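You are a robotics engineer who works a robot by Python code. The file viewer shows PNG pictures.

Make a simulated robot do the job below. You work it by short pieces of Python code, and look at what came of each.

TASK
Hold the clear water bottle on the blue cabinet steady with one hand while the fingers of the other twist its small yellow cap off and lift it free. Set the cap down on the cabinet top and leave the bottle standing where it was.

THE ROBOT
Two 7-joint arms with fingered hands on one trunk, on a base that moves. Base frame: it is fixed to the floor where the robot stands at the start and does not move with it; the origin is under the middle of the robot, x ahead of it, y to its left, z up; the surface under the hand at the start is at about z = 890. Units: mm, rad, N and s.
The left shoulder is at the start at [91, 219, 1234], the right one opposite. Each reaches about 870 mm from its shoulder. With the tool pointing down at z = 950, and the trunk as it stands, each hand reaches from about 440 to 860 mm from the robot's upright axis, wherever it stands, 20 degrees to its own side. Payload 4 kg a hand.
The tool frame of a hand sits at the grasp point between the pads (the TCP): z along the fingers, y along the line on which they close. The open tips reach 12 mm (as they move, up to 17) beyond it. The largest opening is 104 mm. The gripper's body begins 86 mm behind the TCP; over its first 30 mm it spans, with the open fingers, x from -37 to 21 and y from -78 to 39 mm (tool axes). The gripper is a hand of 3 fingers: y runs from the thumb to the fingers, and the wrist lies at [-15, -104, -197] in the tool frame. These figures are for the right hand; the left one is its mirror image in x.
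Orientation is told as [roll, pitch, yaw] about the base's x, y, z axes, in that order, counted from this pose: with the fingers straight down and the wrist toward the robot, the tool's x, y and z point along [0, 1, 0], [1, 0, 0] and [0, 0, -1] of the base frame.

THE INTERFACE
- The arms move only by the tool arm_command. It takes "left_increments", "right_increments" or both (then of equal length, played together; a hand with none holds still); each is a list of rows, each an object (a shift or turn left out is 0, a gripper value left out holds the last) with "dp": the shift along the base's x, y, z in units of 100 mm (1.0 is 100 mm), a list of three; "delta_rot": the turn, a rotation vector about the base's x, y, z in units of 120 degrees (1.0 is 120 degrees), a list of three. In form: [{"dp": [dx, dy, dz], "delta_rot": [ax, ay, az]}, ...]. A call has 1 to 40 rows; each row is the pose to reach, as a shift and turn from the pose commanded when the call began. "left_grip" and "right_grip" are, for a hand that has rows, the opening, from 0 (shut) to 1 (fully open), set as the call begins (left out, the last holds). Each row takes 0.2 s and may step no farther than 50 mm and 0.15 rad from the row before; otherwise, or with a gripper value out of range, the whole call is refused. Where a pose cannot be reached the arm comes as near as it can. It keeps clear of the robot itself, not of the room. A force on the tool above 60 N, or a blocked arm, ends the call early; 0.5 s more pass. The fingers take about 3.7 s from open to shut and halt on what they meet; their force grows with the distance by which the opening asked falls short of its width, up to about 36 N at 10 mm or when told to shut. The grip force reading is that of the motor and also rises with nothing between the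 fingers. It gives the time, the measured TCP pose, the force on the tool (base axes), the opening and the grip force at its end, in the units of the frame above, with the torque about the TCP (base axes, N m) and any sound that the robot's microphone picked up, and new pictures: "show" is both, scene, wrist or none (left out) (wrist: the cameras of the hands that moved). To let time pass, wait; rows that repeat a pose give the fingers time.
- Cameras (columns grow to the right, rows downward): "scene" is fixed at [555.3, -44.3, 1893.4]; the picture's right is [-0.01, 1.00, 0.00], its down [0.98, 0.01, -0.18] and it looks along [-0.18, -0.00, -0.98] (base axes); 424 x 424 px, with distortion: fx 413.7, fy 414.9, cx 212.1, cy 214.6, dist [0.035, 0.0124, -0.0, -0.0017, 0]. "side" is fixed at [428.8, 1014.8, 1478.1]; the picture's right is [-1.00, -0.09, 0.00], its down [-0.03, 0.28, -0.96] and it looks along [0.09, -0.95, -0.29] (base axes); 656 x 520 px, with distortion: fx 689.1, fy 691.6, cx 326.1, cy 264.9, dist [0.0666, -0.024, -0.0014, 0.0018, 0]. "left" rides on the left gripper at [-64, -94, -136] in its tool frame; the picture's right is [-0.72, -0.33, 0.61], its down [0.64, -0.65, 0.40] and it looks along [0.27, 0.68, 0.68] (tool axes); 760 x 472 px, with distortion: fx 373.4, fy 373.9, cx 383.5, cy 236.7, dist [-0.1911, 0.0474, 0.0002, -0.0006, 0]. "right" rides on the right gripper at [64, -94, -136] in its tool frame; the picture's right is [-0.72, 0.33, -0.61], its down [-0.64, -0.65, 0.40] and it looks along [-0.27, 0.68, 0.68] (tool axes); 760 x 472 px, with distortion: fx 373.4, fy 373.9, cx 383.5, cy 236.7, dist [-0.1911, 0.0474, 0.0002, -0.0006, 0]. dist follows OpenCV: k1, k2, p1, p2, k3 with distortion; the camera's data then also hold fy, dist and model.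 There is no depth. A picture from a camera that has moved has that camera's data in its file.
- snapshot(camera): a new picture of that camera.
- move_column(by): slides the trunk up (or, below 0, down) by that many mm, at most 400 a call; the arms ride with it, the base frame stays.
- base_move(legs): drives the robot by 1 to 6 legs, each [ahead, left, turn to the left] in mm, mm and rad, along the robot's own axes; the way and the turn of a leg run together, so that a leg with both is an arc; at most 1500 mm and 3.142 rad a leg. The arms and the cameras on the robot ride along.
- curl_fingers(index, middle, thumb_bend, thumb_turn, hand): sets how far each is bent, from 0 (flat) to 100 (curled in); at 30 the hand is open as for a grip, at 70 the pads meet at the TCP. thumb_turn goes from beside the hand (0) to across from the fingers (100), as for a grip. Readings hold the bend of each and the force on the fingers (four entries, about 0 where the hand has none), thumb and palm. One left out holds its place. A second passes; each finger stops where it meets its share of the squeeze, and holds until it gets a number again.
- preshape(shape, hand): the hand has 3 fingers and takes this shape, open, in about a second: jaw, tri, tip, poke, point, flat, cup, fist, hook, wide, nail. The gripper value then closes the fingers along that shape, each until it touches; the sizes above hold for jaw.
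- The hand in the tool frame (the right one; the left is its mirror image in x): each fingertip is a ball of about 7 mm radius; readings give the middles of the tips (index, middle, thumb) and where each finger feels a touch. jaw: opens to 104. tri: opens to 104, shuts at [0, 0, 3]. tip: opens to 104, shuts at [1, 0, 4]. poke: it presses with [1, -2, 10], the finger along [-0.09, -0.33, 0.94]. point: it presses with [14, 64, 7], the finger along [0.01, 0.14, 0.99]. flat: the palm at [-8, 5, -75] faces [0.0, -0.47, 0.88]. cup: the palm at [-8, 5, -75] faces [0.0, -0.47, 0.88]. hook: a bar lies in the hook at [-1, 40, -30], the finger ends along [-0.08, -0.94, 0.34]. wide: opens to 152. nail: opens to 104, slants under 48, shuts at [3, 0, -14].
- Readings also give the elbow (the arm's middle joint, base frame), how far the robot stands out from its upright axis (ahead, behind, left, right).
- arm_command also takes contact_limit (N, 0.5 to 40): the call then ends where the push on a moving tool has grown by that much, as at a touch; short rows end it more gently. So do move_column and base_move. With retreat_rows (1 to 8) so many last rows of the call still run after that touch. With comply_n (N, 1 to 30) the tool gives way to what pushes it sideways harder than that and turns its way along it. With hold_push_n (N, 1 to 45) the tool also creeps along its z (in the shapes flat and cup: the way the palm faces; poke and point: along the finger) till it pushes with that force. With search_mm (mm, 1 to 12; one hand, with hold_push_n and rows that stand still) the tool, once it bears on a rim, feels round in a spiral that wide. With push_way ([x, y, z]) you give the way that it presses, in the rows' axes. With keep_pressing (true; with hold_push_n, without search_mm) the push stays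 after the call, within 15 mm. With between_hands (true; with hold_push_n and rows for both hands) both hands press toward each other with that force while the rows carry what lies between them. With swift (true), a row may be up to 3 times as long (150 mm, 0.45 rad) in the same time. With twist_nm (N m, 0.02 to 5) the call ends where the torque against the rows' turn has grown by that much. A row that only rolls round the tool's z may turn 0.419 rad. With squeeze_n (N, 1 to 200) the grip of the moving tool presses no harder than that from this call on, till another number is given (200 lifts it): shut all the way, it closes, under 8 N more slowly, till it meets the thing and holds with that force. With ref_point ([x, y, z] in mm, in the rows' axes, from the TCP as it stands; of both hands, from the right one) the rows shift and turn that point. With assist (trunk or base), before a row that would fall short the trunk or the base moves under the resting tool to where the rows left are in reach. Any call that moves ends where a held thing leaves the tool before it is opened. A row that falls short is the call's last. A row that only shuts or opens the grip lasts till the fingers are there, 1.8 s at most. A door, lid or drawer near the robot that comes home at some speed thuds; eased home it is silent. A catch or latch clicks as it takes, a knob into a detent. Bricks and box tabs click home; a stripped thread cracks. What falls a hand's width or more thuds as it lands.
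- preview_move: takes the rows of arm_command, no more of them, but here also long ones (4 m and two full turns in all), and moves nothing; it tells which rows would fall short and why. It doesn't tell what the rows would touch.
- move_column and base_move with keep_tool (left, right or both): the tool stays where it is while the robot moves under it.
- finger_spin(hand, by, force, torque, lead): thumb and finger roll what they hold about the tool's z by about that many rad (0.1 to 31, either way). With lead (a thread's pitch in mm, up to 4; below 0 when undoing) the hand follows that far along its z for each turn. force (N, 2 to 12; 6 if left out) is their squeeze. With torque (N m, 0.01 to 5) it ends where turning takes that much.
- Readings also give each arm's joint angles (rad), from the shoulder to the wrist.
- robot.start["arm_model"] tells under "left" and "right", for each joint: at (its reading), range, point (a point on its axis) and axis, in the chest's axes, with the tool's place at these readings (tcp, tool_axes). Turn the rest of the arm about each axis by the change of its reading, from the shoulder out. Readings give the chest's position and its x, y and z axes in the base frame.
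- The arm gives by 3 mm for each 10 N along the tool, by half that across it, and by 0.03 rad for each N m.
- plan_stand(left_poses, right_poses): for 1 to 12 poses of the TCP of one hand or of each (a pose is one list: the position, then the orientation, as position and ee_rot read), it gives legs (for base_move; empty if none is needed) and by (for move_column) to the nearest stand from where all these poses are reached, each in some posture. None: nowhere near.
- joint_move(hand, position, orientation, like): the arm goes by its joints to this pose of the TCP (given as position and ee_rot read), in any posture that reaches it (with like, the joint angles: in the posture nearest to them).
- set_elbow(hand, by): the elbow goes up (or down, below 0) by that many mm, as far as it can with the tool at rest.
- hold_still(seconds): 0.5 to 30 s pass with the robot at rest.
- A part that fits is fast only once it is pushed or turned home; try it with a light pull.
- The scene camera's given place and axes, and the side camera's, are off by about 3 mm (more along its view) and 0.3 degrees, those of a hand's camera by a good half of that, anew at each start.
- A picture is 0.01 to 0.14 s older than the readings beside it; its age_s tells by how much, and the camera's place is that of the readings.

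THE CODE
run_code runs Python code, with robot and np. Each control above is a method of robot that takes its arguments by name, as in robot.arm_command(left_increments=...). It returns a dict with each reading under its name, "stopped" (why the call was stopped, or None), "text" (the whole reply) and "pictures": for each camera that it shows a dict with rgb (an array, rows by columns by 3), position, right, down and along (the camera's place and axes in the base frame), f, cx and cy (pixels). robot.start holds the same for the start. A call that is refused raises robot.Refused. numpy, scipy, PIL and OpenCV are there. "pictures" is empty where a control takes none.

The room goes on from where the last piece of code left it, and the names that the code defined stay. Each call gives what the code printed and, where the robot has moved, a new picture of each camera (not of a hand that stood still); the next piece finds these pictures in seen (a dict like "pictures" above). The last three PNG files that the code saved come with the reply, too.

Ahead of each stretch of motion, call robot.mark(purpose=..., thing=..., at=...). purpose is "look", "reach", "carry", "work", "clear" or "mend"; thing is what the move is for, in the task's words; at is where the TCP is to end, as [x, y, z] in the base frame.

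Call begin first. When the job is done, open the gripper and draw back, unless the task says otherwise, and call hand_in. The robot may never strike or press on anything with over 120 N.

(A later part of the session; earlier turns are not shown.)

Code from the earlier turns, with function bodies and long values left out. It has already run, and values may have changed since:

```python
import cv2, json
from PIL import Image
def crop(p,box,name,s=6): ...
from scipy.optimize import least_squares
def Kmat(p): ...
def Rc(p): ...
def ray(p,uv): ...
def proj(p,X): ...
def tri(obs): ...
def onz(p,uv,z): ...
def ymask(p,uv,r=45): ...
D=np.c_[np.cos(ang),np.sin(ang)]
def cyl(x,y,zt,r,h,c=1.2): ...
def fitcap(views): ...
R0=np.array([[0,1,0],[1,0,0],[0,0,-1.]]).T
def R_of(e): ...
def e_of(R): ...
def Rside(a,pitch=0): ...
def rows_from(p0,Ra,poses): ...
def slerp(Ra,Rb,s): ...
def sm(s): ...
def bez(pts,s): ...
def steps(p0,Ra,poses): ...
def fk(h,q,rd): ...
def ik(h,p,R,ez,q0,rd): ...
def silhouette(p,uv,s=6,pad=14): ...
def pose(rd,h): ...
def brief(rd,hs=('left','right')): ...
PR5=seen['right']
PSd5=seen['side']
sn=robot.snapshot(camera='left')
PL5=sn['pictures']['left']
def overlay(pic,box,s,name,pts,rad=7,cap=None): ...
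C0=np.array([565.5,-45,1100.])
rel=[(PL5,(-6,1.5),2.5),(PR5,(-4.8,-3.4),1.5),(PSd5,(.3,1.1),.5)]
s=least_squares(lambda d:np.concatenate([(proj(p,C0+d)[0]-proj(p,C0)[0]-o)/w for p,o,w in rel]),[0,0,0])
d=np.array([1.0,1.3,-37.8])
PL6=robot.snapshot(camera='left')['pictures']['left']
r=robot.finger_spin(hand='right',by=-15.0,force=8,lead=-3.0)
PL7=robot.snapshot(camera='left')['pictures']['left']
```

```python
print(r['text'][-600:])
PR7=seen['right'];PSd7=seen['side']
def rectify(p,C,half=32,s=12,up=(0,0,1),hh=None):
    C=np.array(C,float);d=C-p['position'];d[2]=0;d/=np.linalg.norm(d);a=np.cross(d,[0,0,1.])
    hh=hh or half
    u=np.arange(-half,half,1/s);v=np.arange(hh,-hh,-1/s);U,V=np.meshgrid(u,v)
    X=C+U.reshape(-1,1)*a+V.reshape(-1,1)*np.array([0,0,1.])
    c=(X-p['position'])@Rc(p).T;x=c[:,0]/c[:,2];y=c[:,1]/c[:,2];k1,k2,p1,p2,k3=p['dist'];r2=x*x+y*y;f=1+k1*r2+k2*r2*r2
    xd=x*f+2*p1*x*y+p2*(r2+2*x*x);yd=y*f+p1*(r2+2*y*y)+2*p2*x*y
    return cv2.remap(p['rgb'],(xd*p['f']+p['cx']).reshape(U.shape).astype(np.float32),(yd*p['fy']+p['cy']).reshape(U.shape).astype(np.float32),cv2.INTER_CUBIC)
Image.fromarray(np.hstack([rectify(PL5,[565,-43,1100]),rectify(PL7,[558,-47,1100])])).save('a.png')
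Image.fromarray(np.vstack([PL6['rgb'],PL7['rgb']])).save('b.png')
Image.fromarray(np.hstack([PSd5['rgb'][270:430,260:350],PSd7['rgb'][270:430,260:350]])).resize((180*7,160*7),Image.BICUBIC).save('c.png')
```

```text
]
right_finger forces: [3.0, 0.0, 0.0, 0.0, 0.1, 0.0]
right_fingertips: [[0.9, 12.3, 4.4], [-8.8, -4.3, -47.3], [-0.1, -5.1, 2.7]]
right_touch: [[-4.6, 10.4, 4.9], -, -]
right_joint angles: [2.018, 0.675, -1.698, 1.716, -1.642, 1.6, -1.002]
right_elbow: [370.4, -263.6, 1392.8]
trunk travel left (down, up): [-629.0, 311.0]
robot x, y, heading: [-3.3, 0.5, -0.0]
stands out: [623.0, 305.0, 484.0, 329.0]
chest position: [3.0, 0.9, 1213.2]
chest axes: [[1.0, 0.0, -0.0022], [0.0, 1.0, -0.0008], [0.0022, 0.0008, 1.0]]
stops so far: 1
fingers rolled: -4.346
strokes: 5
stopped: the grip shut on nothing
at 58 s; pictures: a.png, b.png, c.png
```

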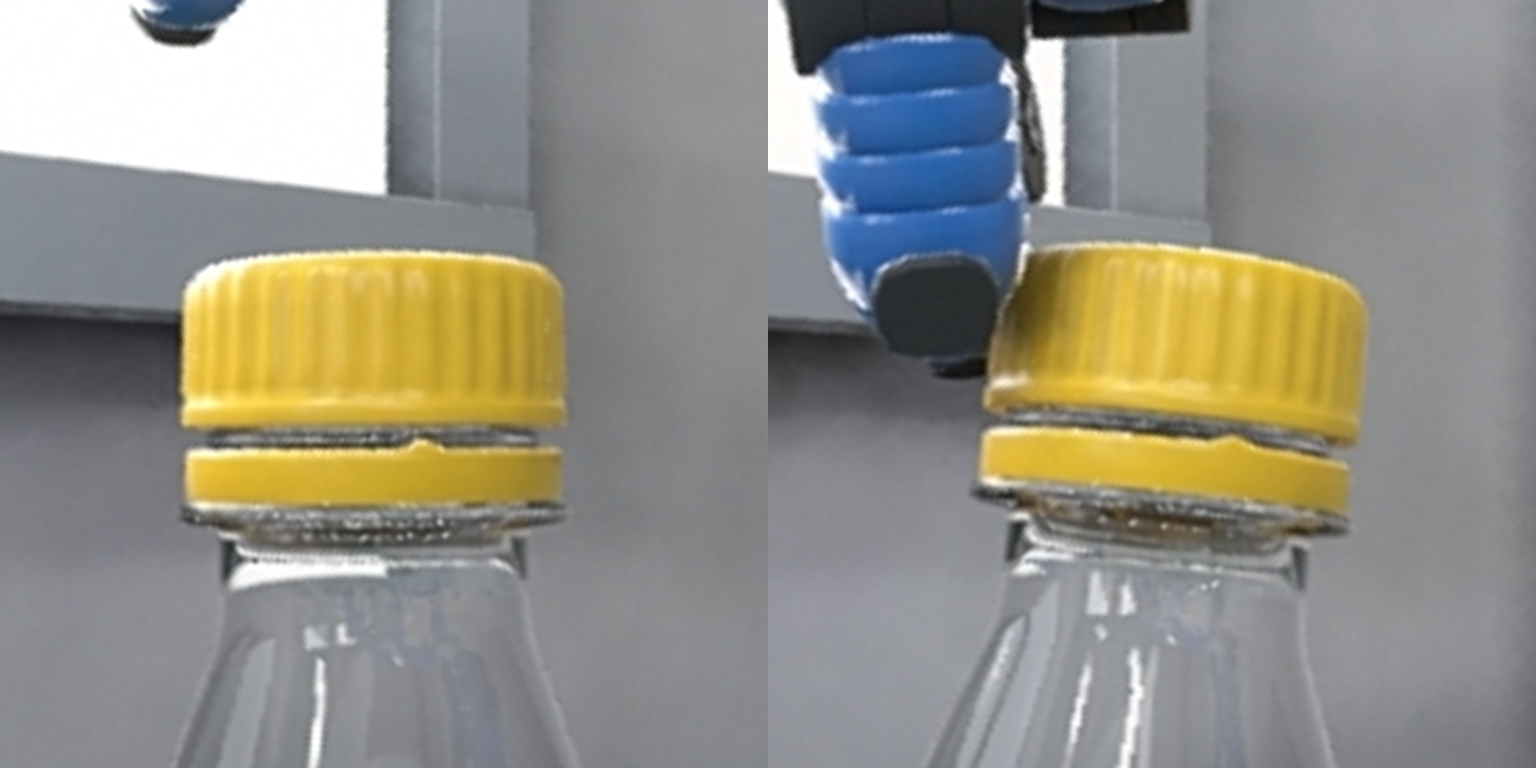

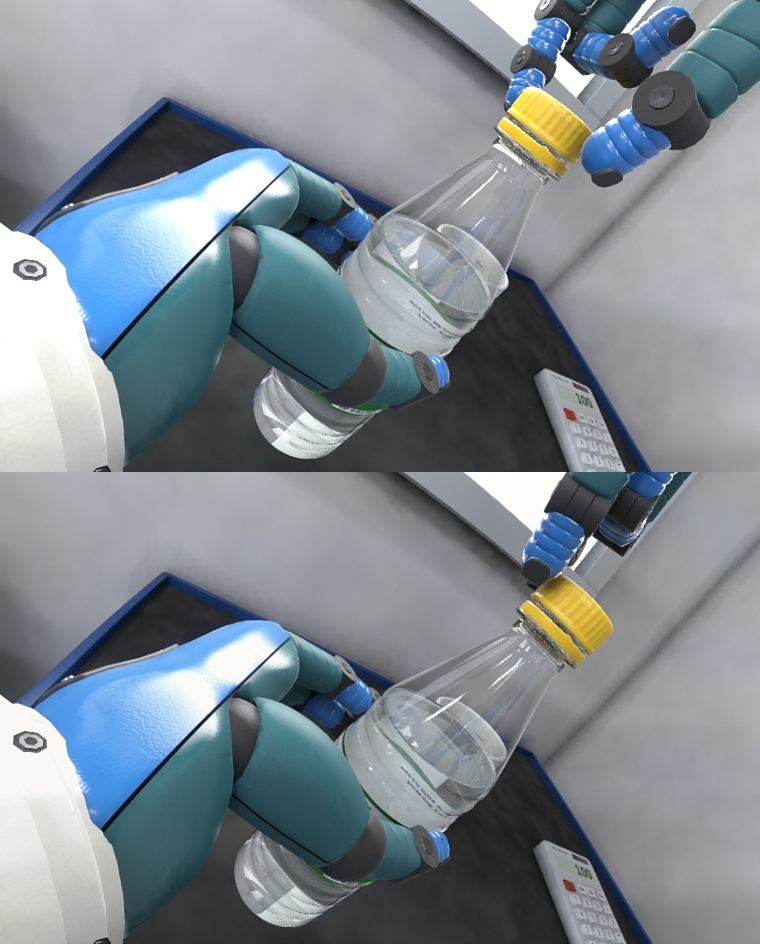

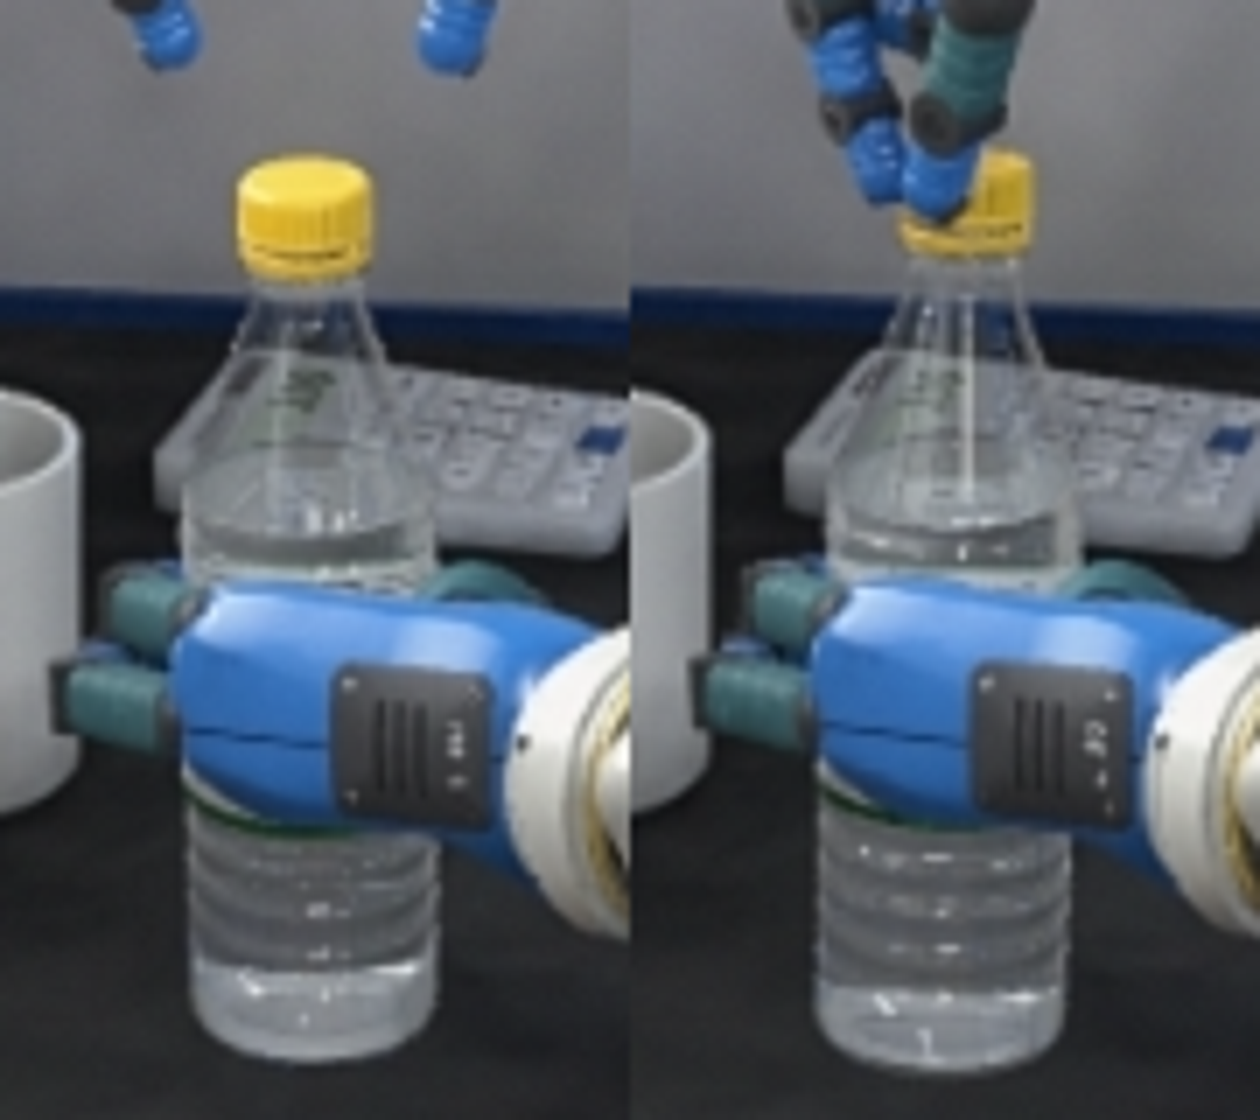

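```python
robot.mark(purpose="mend",thing="small yellow cap",at=[566.,-40.,1132.])
r=robot.arm_command(right_increments=[{'dp':[.025,.02,.02]},{'dp':[.04,.03,.08]},{'dp':[.025,0,.15]},{'dp':[-.01,-.05,.19]},{'dp':[-.03,-.08,.20]}])
r=robot.preshape(shape='tri',hand='right')
brief(r)
PL8=robot.snapshot(camera='left')['pictures']['left']
Image.fromarray(PL8['rgb']).save('a.png')
```

```text
t: 60.1
left_position: [565.4, -42.6, 997.1]
left_ee_rot: [-1.325, -0.005, 0.206]
left_ft_force: [1.3, 1.5, 0.8]
left_moment: [-0.01, -0.06, 0.03]
left_width: 50.8
left_finger_force: 20.4
left_shape: jaw
left_bend: [50.0, 49.0, 53.0, 99.0]
left_finger forces: [11.3, 6.7, 0.1, 0.1, 18.1, 0.0]
left_fingertips: [[-6.0, 32.8, 3.9], [10.8, 33.8, 4.0], [-1.1, -34.1, 2.5]]
left_touch: [[-6.5, 29.3, 2.2], [10.6, 30.8, 1.6], [-1.0, -28.2, 0.7]]
left_joint angles: [0.656, 0.791, -1.014, 1.993, -0.175, -0.517, 2.594]
left_elbow: [275.1, 412.0, 1042.2]
right_position: [567.1, -40.8, 1130.8]
right_ee_rot: [-0.001, -0.004, -0.764]
right_ft_force: [0.7, 0.2, 0.1]
right_moment: [0.02, 0.0, 0.0]
right_width: 92.5
right_finger_force: 0.1
right_shape: tri
right_bend: [34.0, 34.0, 34.0, 99.0]
right_finger forces: [0.1, 0.0, 0.0, 0.0, 0.0, 0.1]
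right_fingertips: [[9.1, 54.2, 2.8], [-10.0, 53.7, 4.0], [-1.8, -55.9, 3.4]]
right_joint angles: [2.039, 0.703, -1.682, 1.719, -1.621, 1.62, -1.03]
right_elbow: [363.3, -268.8, 1399.5]
stands out: [625.0, 305.0, 485.0, 335.0]
chest position: [3.5, 1.1, 1213.2]
stops so far: 1
at 60 s; pictures: scene, right, side, a.png
```

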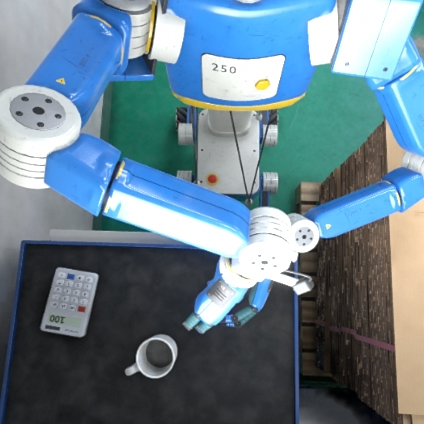

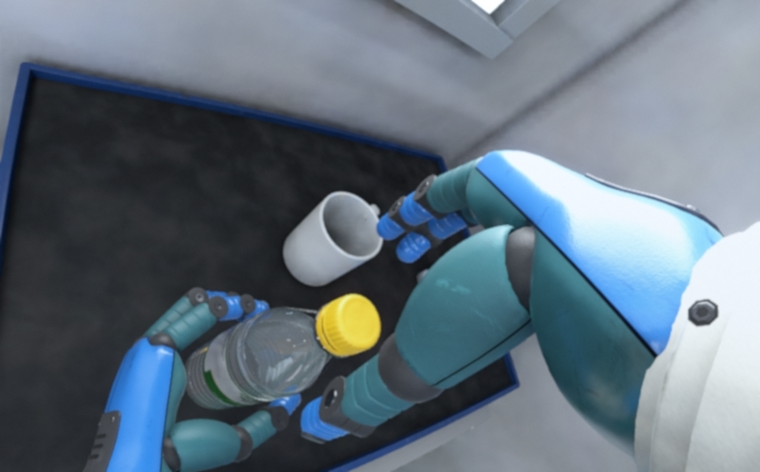

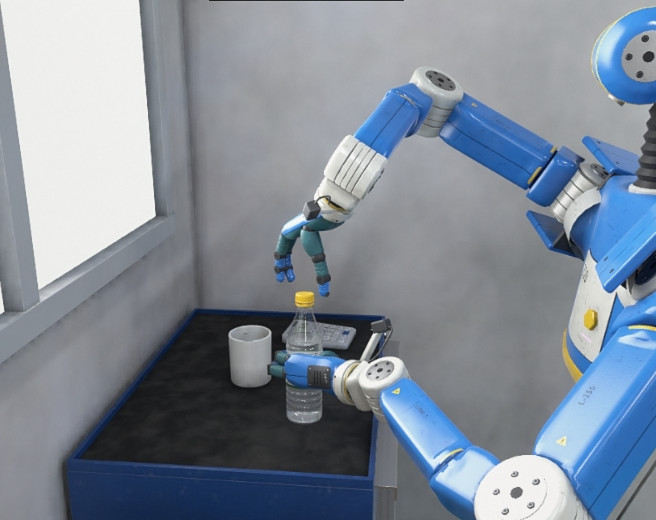

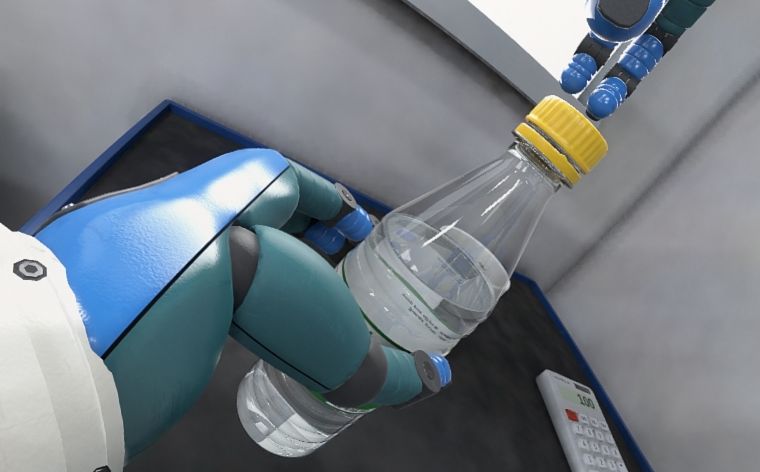

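```python
PR8=seen['right'];PSd8=seen['side']
print('before',fitcap([(PR5,(318,327),.55),(PL5,(555,125),.55),(PSd5,(304,300),1)]))
print('now',fitcap([(PR8,(348,325),.55),(PL8,(565,130),.55),(PSd8,(304,300),1)]))
a=np.hstack([rectify(PL5,[566,-44,1000],half=55,hh=125,s=5),rectify(PL8,[566,-44,1000],half=55,hh=125,s=5)])
a[:,275]=[255,0,0];a[:,825]=[255,0,0]
Image.fromarray(a).save('a.png')
Image.fromarray(np.hstack([PSd5['rgb'][270:430,260:350],PSd8['rgb'][270:430,260:350]])).resize((180*7,160*7),Image.BICUBIC).save('c.png')
for sgn in (1,-1):
    rows=[{'dp':[0,0,-.25],'delta_rot':[0,0,float(sgn*t/np.radians(120))]} for t in np.arange(0,3.3,.2)]
    print(robot.preview_move(right_increments=rows)['text'])
q=np.array(r['right_joint angles'])
for yaw in (-1.1,-.76,-.4,0,.4,.8,1.2,1.5):
    for ez in (1400,1300,1200):
        print(yaw,*ik('right',np.array([566,-43,1105.]),R_of([0,0,yaw]),ez,q+[0,0,0,0,0,0,-(yaw+.76)],r))
```

```text
before (array([ 566.05,  -40.64, 1109.04,   15.06,   18.22,   -1.52,   -1.28,    3.28,    2.78,    1.22,   -0.16]), np.float64(0.5671758013393206))
now (array([ 566.  ,  -48.51, 1111.77,   15.12,   18.19,   -5.18,    0.18,   -5.14,    6.59,    1.55,    1.  ]), np.float64(0.7804346125291124))
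right hand would fall short: row 10, 11, 12, 13, 14, 15, 16, 17 (row 10: joint 7 at its end (1 is at the shoulder); short by 0.0 mm and 0.052 rad; another posture of the arm reaches the last pose; with assist the robot looks for a place from which the rows are in reach)
right fingertips at the last pose, as now bent (base frame): [[516.0, -8.0, 1102.0], [527.0, 5.0, 1101.0], [612.0, -77.0, 1103.0]]
every row is in reach
right fingertips at the last pose, as now bent (base frame): [[520.0, -2.0, 1102.0], [532.0, 10.0, 1101.0], [607.0, -82.0, 1103.0]]
-1.1 [ 2.07  0.59 -1.81  1.58 -1.45  1.66 -0.78] [ 368.95 -230.96 1400.  ]
-1.1 [ 1.7   0.58 -1.32  1.58 -1.82  2.04 -0.81] [ 402.89 -261.45 1300.  ]
-1.1 [ 1.4   0.43 -0.91  1.57 -2.28  2.35 -1.01] [ 409.59 -246.11 1200.  ]
-0.76 [ 2.04  0.69 -1.76  1.74 -1.62  1.54 -1.  ] [ 364.73 -265.67 1400.  ]
-0.76 [ 1.67  0.68 -1.3   1.74 -1.93  1.9  -1.07] [ 396.82 -292.47 1300.  ]
-0.76 [ 1.37  0.52 -0.91  1.73 -2.3   2.2  -1.27] [ 405.27 -277.43 1200.  ]
-0.4 [ 2.02  0.81 -1.75  1.87 -1.75  1.36 -1.26] [ 355.29 -302.48 1400.  ]
-0.4 [ 1.64  0.79 -1.28  1.87 -2.    1.71 -1.37] [ 385.74 -327.98 1300.  ]
-0.4 [ 1.33  0.63 -0.9   1.86 -2.29  2.   -1.56] [ 396.33 -313.36 1200.  ]
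0 [ 2.02  0.93 -1.77  1.95 -1.82  1.1  -1.6 ] [ 340.22 -339.19 1400.  ]
0 [ 1.6   0.92 -1.27  1.95 -2.    1.44 -1.73] [ 368.57 -365.74 1300.  ]
0 [ 1.28  0.75 -0.87  1.94 -2.22  1.73 -1.9 ] [ 381.49 -352.1  1200.  ]
0.4 [ 2.02  1.02 -1.83  1.95 -1.72  0.81 -2.06] [ 325.93 -364.59 1400.  ]
0.4 [ 1.58  1.02 -1.28  1.95 -1.88  1.16 -2.16] [ 351.47 -393.98 1300.  ]
0.4 [ 1.24  0.85 -0.83  1.94 -2.06  1.47 -2.3 ] [ 365.94 -381.82 1200.  ]
0.8 [ 2.03  1.05 -1.89  1.87 -1.33  0.6  -2.78] [ 320.24 -373.22 1400.  ]
0.8 [ 1.57  1.06 -1.3   1.87 -1.61  0.95 -2.73] [ 342.65 -406.31 1300.  ]
0.8 [ 1.21  0.89 -0.81  1.86 -1.82  1.29 -2.78] [ 357.4  -395.48 1200.  ]
1.2 [ 2.03  1.01 -1.96  1.72 -0.71  0.62 -3.68] [ 326.78 -363.23 1400.  ]
1.2 [ 1.58  1.04 -1.33  1.73 -1.22  0.93 -3.38] [ 346.7  -400.79 1300.  ]
1.2 [ 1.22  0.87 -0.81  1.71 -1.54  1.27 -3.31] [ 360.67 -390.43 1200.  ]
1.5 [ 2.04  0.94 -2.02  1.58 -0.38  0.79 -4.21] [ 338.01 -343.53 1400.  ]
1.5 [ 1.59  0.99 -1.36  1.58 -0.97  1.03 -3.83] [ 357.03 -385.51 1300.  ]
1.5 [ 1.24  0.82 -0.81  1.57 -1.36  1.35 -3.68] [ 370.   -374.75 1200.  ]
at 62 s; pictures: scene, right, side, a.png, c.png
```

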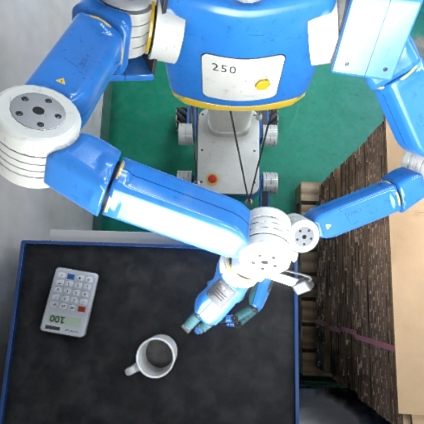

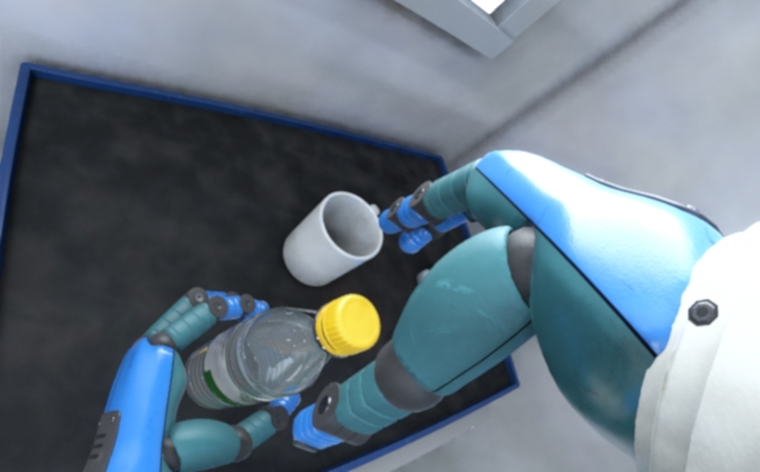

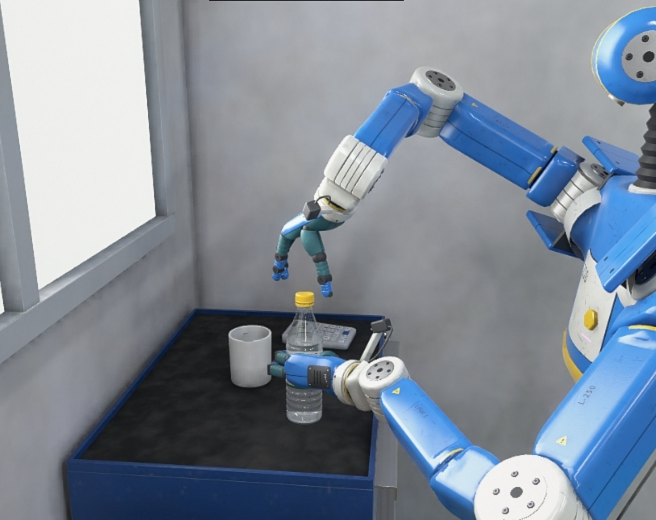

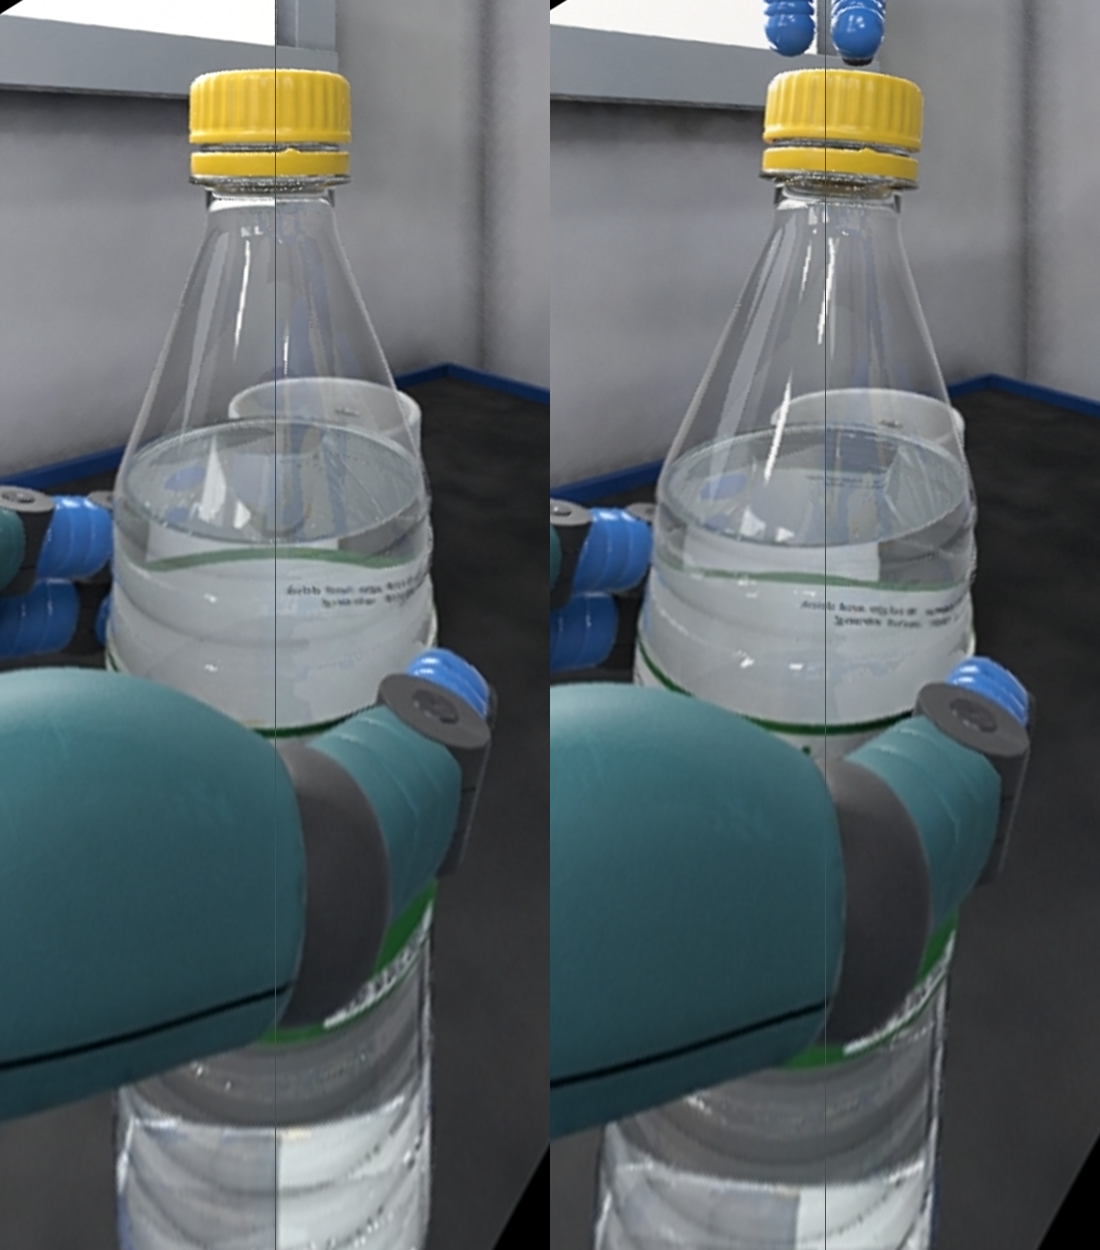

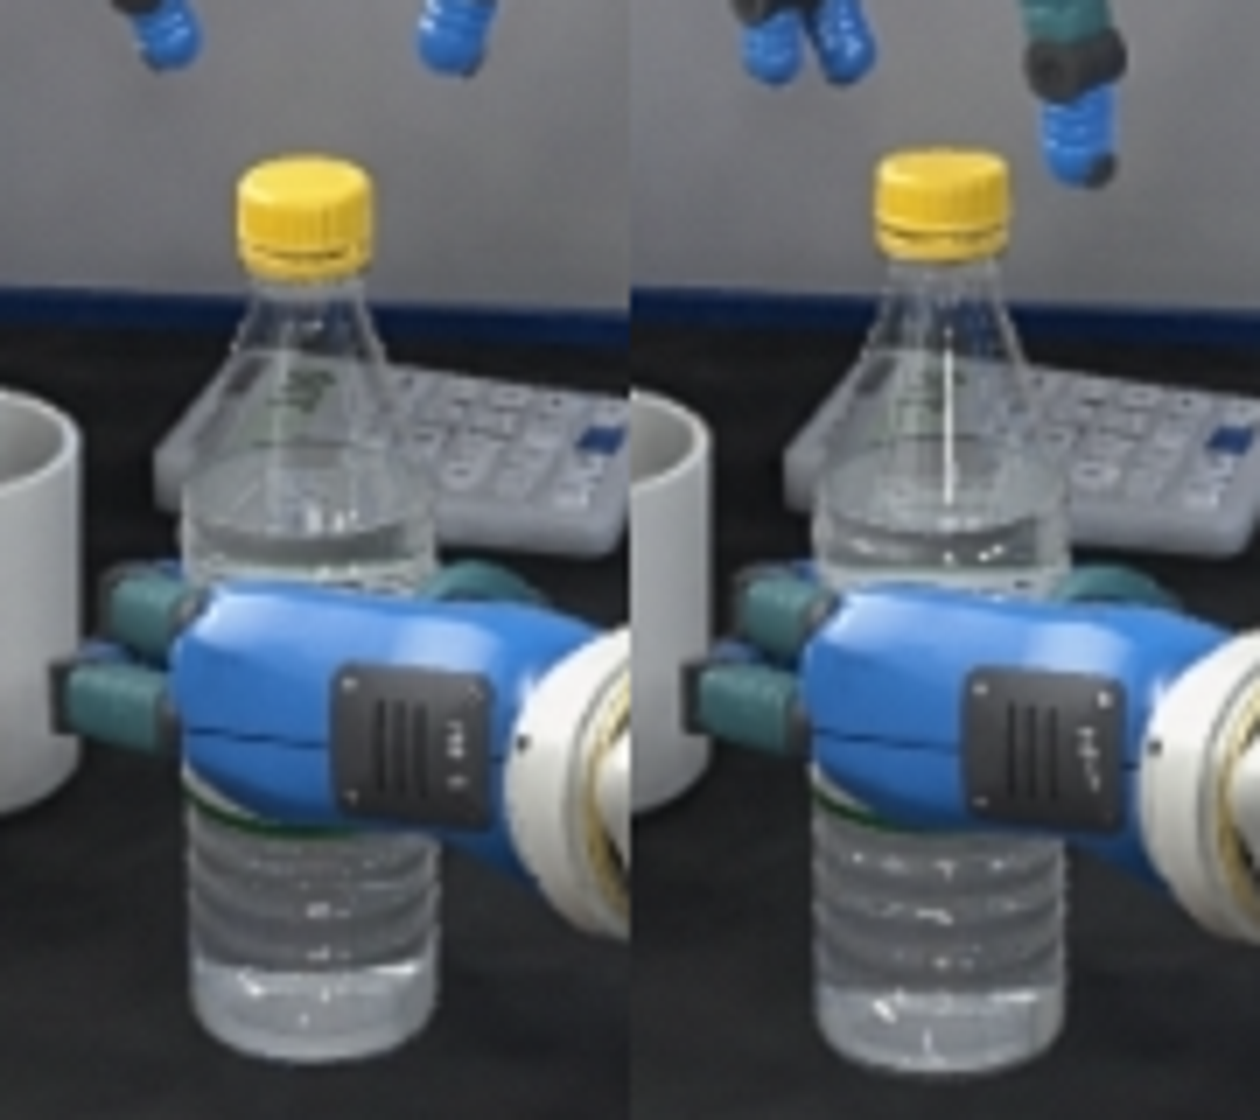

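```python
robot.mark(purpose="mend",thing="clear water bottle",at=[566.,-45.,994.])
rows=[{'dp':[0,y/100,z/100],'delta_rot':[-a/120,a*.12/120,0]} for y,z,a in [(0,2,1),(-.5,3,3),(-1.5,2.5,4.6),(-1.5,.5,4.6),(-1.5,-1.5,4.6),(-1.5,-3,4.6),(-1.5,-4,4.6)]]
r=robot.arm_command(left_increments=rows,squeeze_n=26)
brief(r,['left'])
PL9=robot.snapshot(camera='left')['pictures']['left']
a=np.hstack([rectify(PL5,[566,-44,1000],half=55,hh=125,s=5),rectify(PL9,[566,-44,1000],half=55,hh=125,s=5)])
a[:,275]=[255,0,0];a[:,825]=[255,0,0]
Image.fromarray(a).save('a.png')
```

```text
t: 63.6
left_position: [566.5, -44.2, 996.3]
left_ee_rot: [-1.407, 0.014, 0.203]
left_ft_force: [2.0, 0.4, 3.3]
left_moment: [0.03, -0.04, -0.01]
left_width: 48.9
left_finger_force: 26.0
left_shape: jaw
left_bend: [50.0, 48.0, 55.0, 100.0]
left_finger forces: [15.9, 9.5, 0.0, 0.0, 24.0, 0.0]
left_fingertips: [[-6.0, 32.8, 3.9], [10.8, 33.8, 4.0], [0.4, -32.8, 2.4]]
left_touch: [[-5.0, 29.7, 2.4], [10.9, 30.8, 1.9], [0.3, -28.5, 0.7]]
left_joint angles: [0.55, 0.721, -0.918, 1.958, -0.19, -0.435, 2.553]
left_elbow: [253.7, 400.7, 1011.9]
left joints allow a turn about the tool's z of: [6.283, -2.967]
stands out: [626.0, 305.0, 476.0, 336.0]
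chest position: [3.4, 0.5, 1213.5]
stops so far: 1
at 64 s; pictures: scene, left, side, a.png
```

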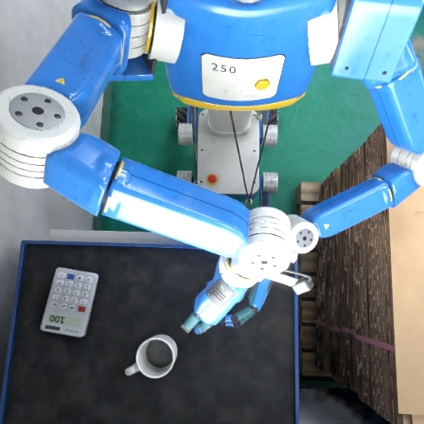

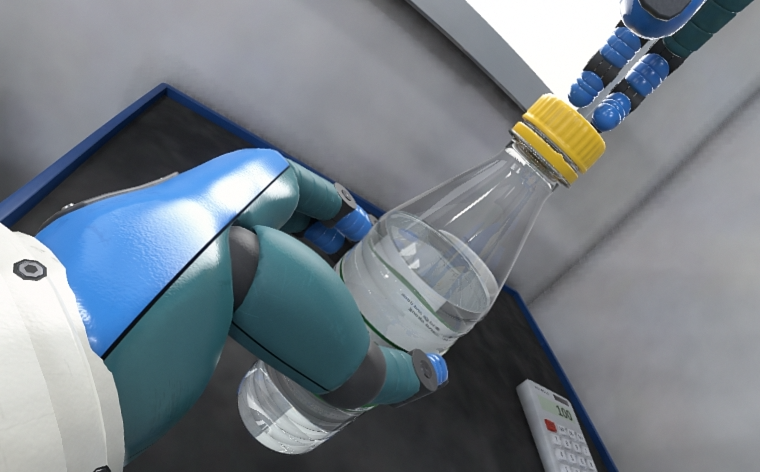

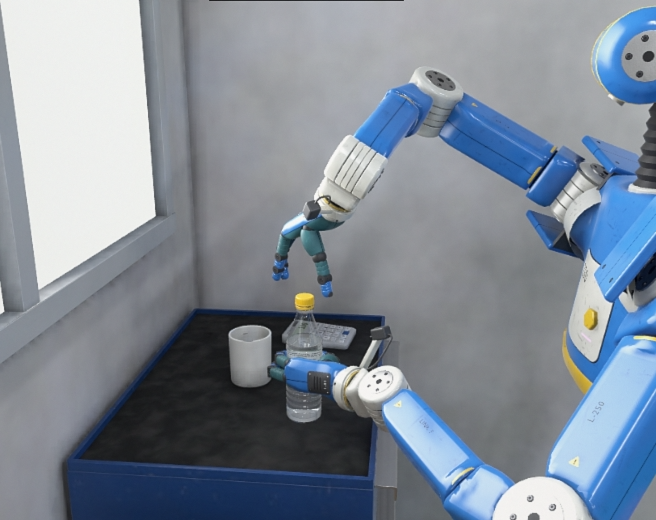

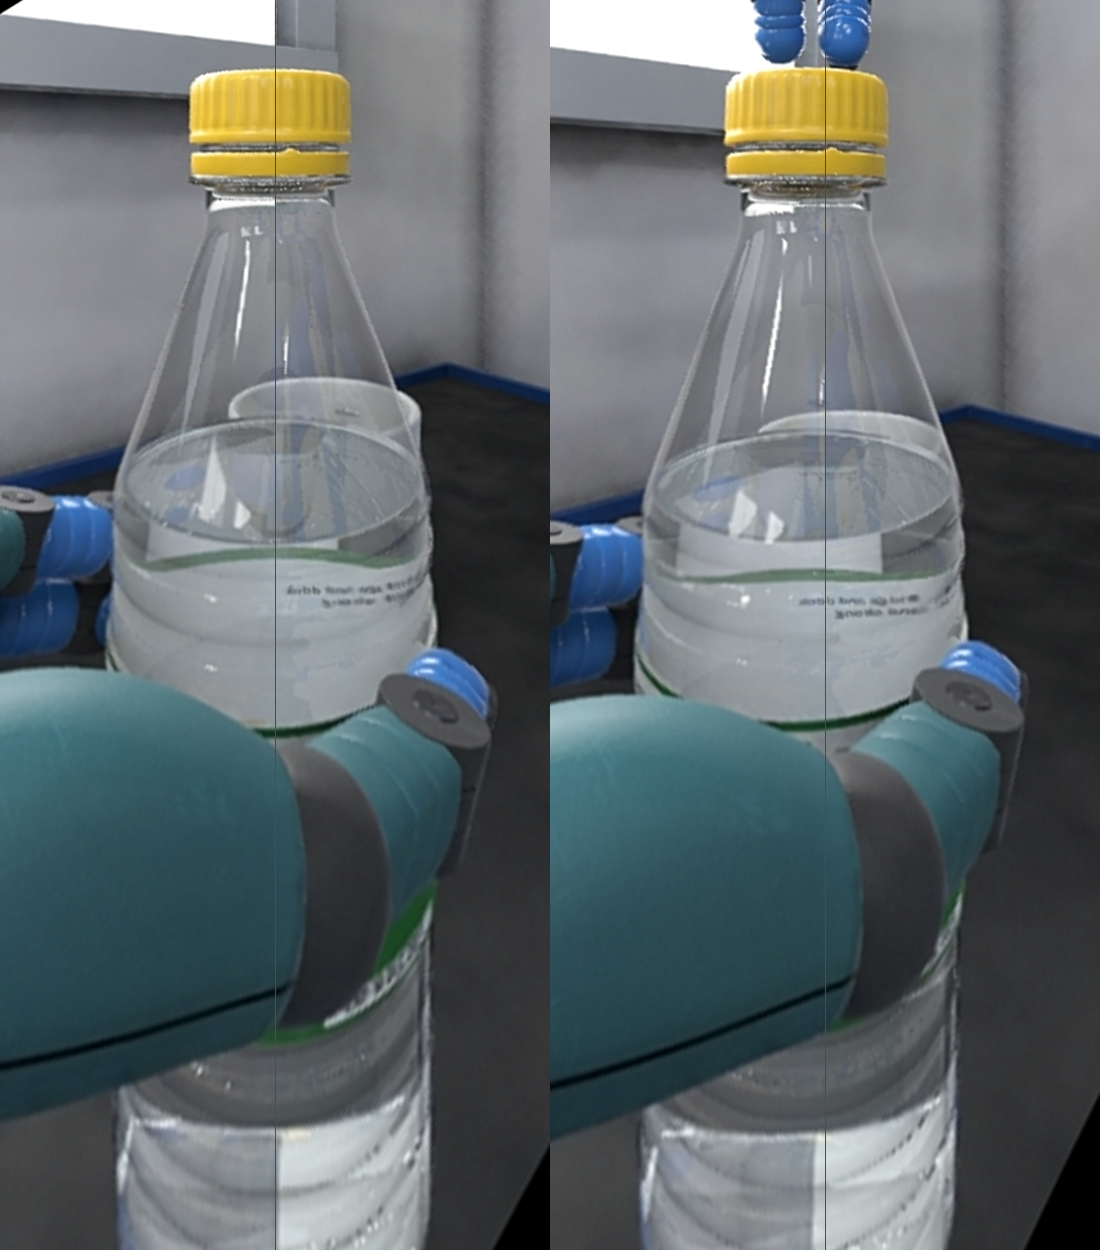

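```python
PSd9=seen['side'];PR9=robot.snapshot(camera='right')['pictures']['right']
print(r['right_position'],r['right_ee_rot'],r['right_fingertips'],PR9['position'])
p,R=pose(r,'right');print(p+R@[64,-94,-136])
f9,e=fitcap([(PR9,(340,320),.55),(PL9,(565,130),.55),(PSd9,(304,300),1)]);print(f9,e)
T=p+np.array(r['right_fingertips'])@R.T
overlay(PL9,(470,0,720,200),4,'a.png',T,cap=f9[:5])
overlay(PR9,(270,195,450,465),4,'b.png',T,cap=f9[:5])
overlay(PSd9,(265,250,345,320),12,'c.png',T,cap=f9[:5])
```

```text
[566.9, -41.3, 1130.9] [0.001, -0.002, -0.764] [[8.7, 58.9, 3.5], [-7.8, 59.2, 4.4], [-0.2, -58.4, 0.9]] [ 543.3   73.4 1265.5]
[ 543.01   70.03 1266.78]
[ 567.18  -38.63 1109.51   15.17   18.05   -2.94    1.08   -0.09    4.47    2.99    0.03] 0.5865655312501703
at 66 s; pictures: a.png, b.png, c.png
```

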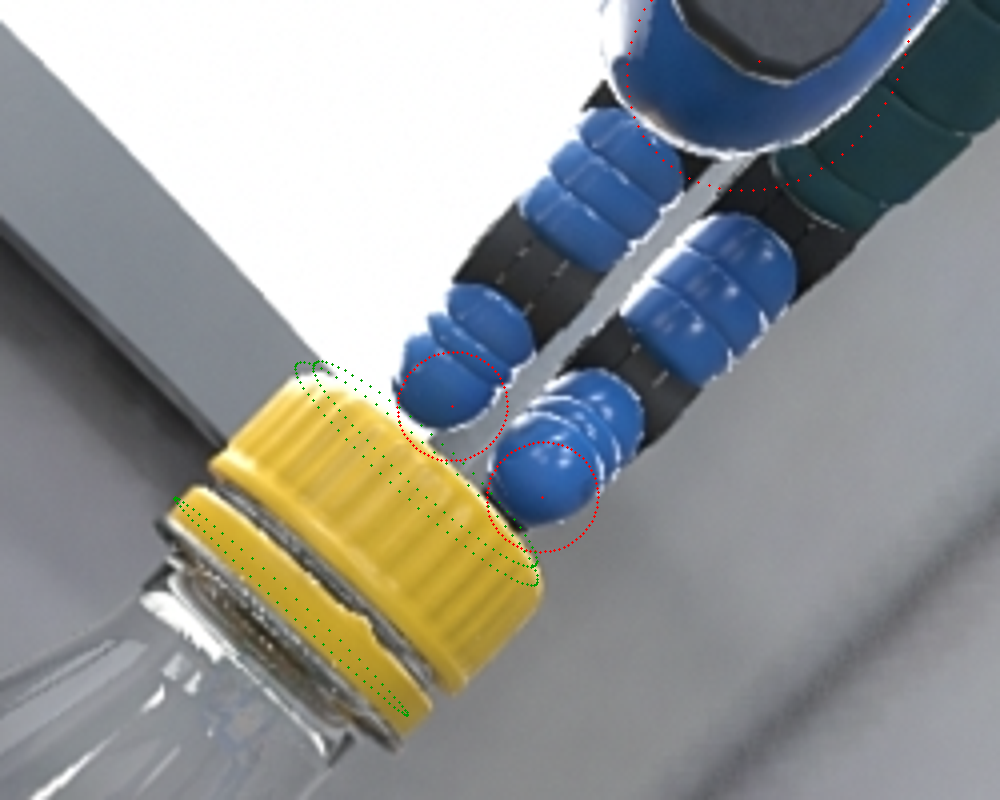

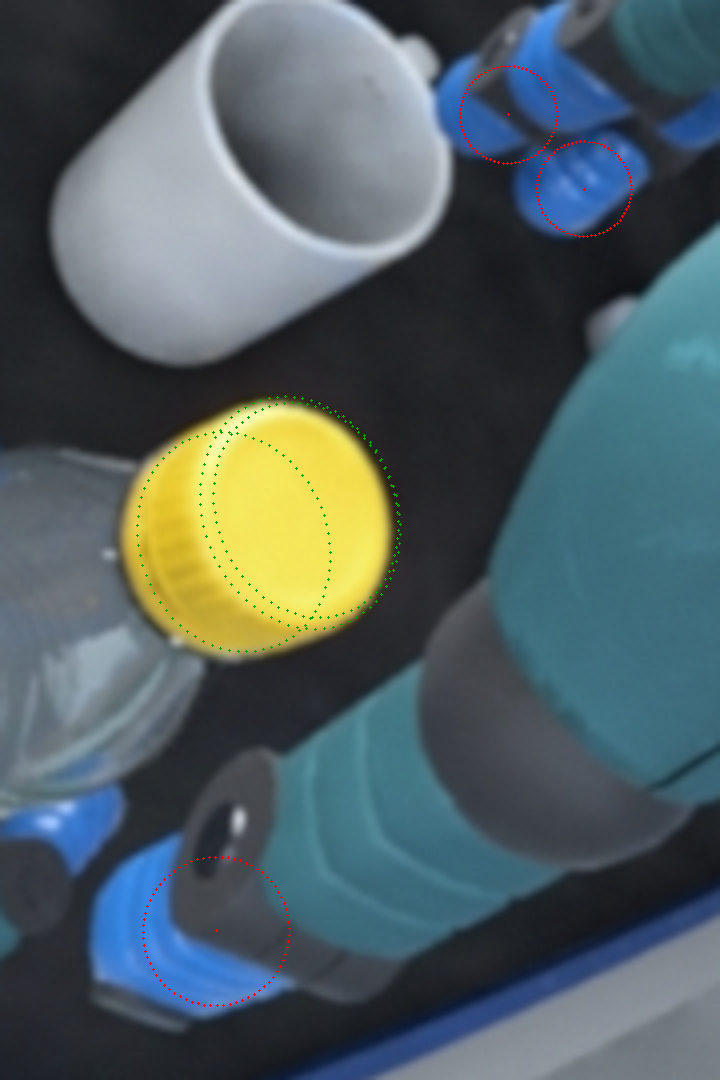

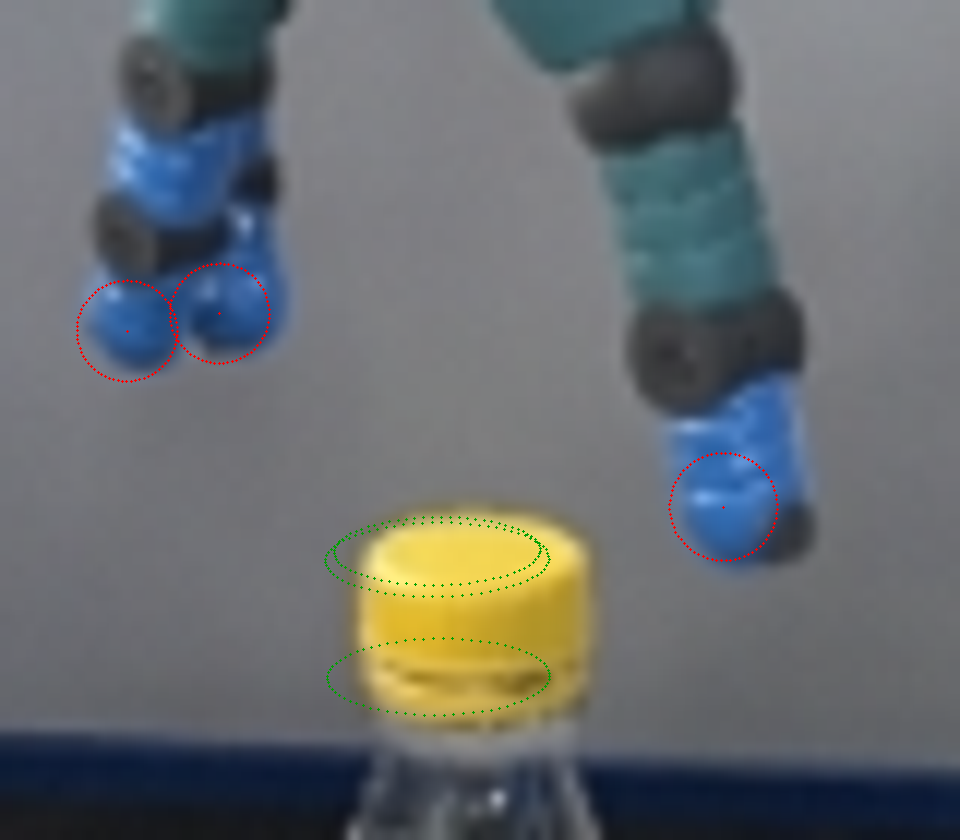

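```python
C0=np.array([f9[0],f9[1],1100.])
rel=[(PL9,(0,13.),3.5),(PR9,(4,1),1.5),(PSd9,(2.05,.1),.5)]
s=least_squares(lambda d:np.concatenate([(proj(p_,C0+d)[0]-proj(p_,C0)[0]-o)/w for p_,o,w in rel]),[0,0,0]);print(s.x,s.fun)
captop=f9[:3]+s.x;print(captop,captop-p,R.T@(captop-p))
def toolcam(pic,rd):
    _,R=pose(rd,'right');q=dict(pic)
    for k in ('right','down','along'): q[k]=R0@(R.T@pic[k])
    q['position']=R0@np.array([64,-94,-136.]);return q
def cap_in_tool(pic,rd,uv,zt=None,h=18.2,off=(-3,-1.5)):
    q=toolcam(pic,rd);sil=(silhouette(q,uv)@D.T).max(0)
    def f(v): return ((proj(q,cyl(v[0],v[1],v[2] if zt is None else zt,15.2,h))+off)@D.T).max(0)-sil
    s=least_squares(f,[0,0,-20]);return s.x,np.sqrt(np.mean(s.fun**2))
print(cap_in_tool(PR9,r,(340,320)),cap_in_tool(PR9,r,(340,320),zt=-24.))
q=toolcam(PR9,r)
overlay(q,(270,195,450,465),4,'b.png',np.array(r['right_fingertips'])@R0.T)
```

```text
[-1.58 -3.98 -2.11] [ 1.05 -0.4   0.47  1.17 -1.55  0.67]
[ 565.61  -42.6  1107.39] [ -1.29  -1.3  -23.51] [-1.86 -0.08 23.5 ]
(array([ -0.49,  -1.44, -20.61]), np.float64(0.4571663129006648)) (array([  1.36,  -2.75, -20.  ]), np.float64(0.7893709543897905))
at 66 s; pictures: b.png
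```

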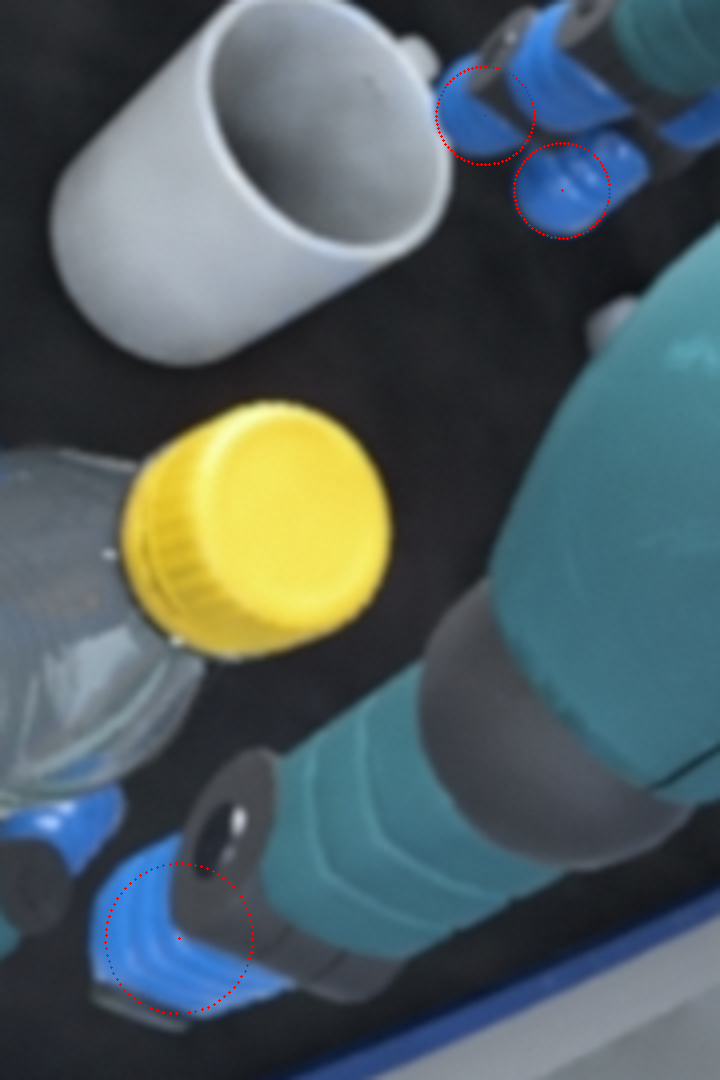

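```python
print(cap_in_tool(PR9,r,(340,320),off=(0,-1)))
robot.mark(purpose="reach",thing="small yellow cap",at=[565.7,-42.3,1106.])
d=np.array([-1.2,-.9,-24.5])
r=robot.arm_command(right_increments=[{'dp':list(map(float,d*s/100))} for s in (.1,.3,.55,.8,.95,1)],right_grip=0.0,squeeze_n=26)
print(r['right_width'],r['right_finger_force'])
if r['right_finger_force']<20: r=robot.arm_command(right_increments=[{'dp':[0,0,0]}],right_grip=0.0,squeeze_n=26)
brief(r)
def capview(name='a.png',C=(566,-40,1103)):
    global PLn
    PLn=robot.snapshot(camera='left')['pictures']['left']
    Image.fromarray(rectify(PLn,C,half=45,hh=32)).save(name)
capview()
```

```text
(array([ -0.89,  -0.11, -21.43]), np.float64(0.4510857692682457))
49.5 0.1
t: 68.1
left_position: [566.2, -44.1, 996.2]
left_ee_rot: [-1.407, 0.014, 0.203]
left_ft_force: [2.5, -0.1, 4.3]
left_mean force: [2.33, -0.78, 3.66]
left_moment: [0.0, -0.08, -0.03]
left_width: 48.9
left_finger_force: 26.0
left_shape: jaw
left_bend: [50.0, 48.0, 55.0, 100.0]
left_finger forces: [15.7, 9.4, 0.1, 0.0, 24.0, 0.0]
left_fingertips: [[-5.4, 33.1, 4.1], [10.8, 33.8, 4.0], [0.4, -32.8, 2.4]]
left_touch: [[-4.5, 30.5, 1.8], [10.4, 31.3, 1.9], [-0.4, -28.6, 1.2]]
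left_joint angles: [0.55, 0.721, -0.918, 1.958, -0.19, -0.435, 2.553]
left_elbow: [253.7, 400.7, 1011.9]
right_position: [565.4, -39.7, 1105.9]
right_ee_rot: [0.0, -0.001, -0.764]
right_ft_force: [0.0, -0.9, 0.0]
right_mean force: [0.04, 0.05, 0.17]
right_moment: [-0.02, 0.01, 0.01]
right_width: 38.3
right_finger_force: 0.0
right_shape: tri
right_bend: [60.0, 58.0, 51.0, 100.0]
right_finger forces: [0.4, 0.1, 0.0, 0.0, 0.0, 0.0]
right_fingertips: [[9.1, 19.5, 4.0], [-8.6, 22.4, 3.9], [-0.7, -32.4, 3.2]]
right_touch: [[5.4, 14.8, 2.7], -, -]
right_joint angles: [2.005, 0.693, -1.702, 1.745, -1.655, 1.595, -0.988]
right_elbow: [368.8, -271.0, 1388.6]
right joints allow a turn about the tool's z of: [4.712, -1.745]
stands out: [626.0, 305.0, 476.0, 335.0]
chest position: [3.4, 0.5, 1213.4]
stops so far: 1
at 68 s; pictures: scene, right, side, a.png
```

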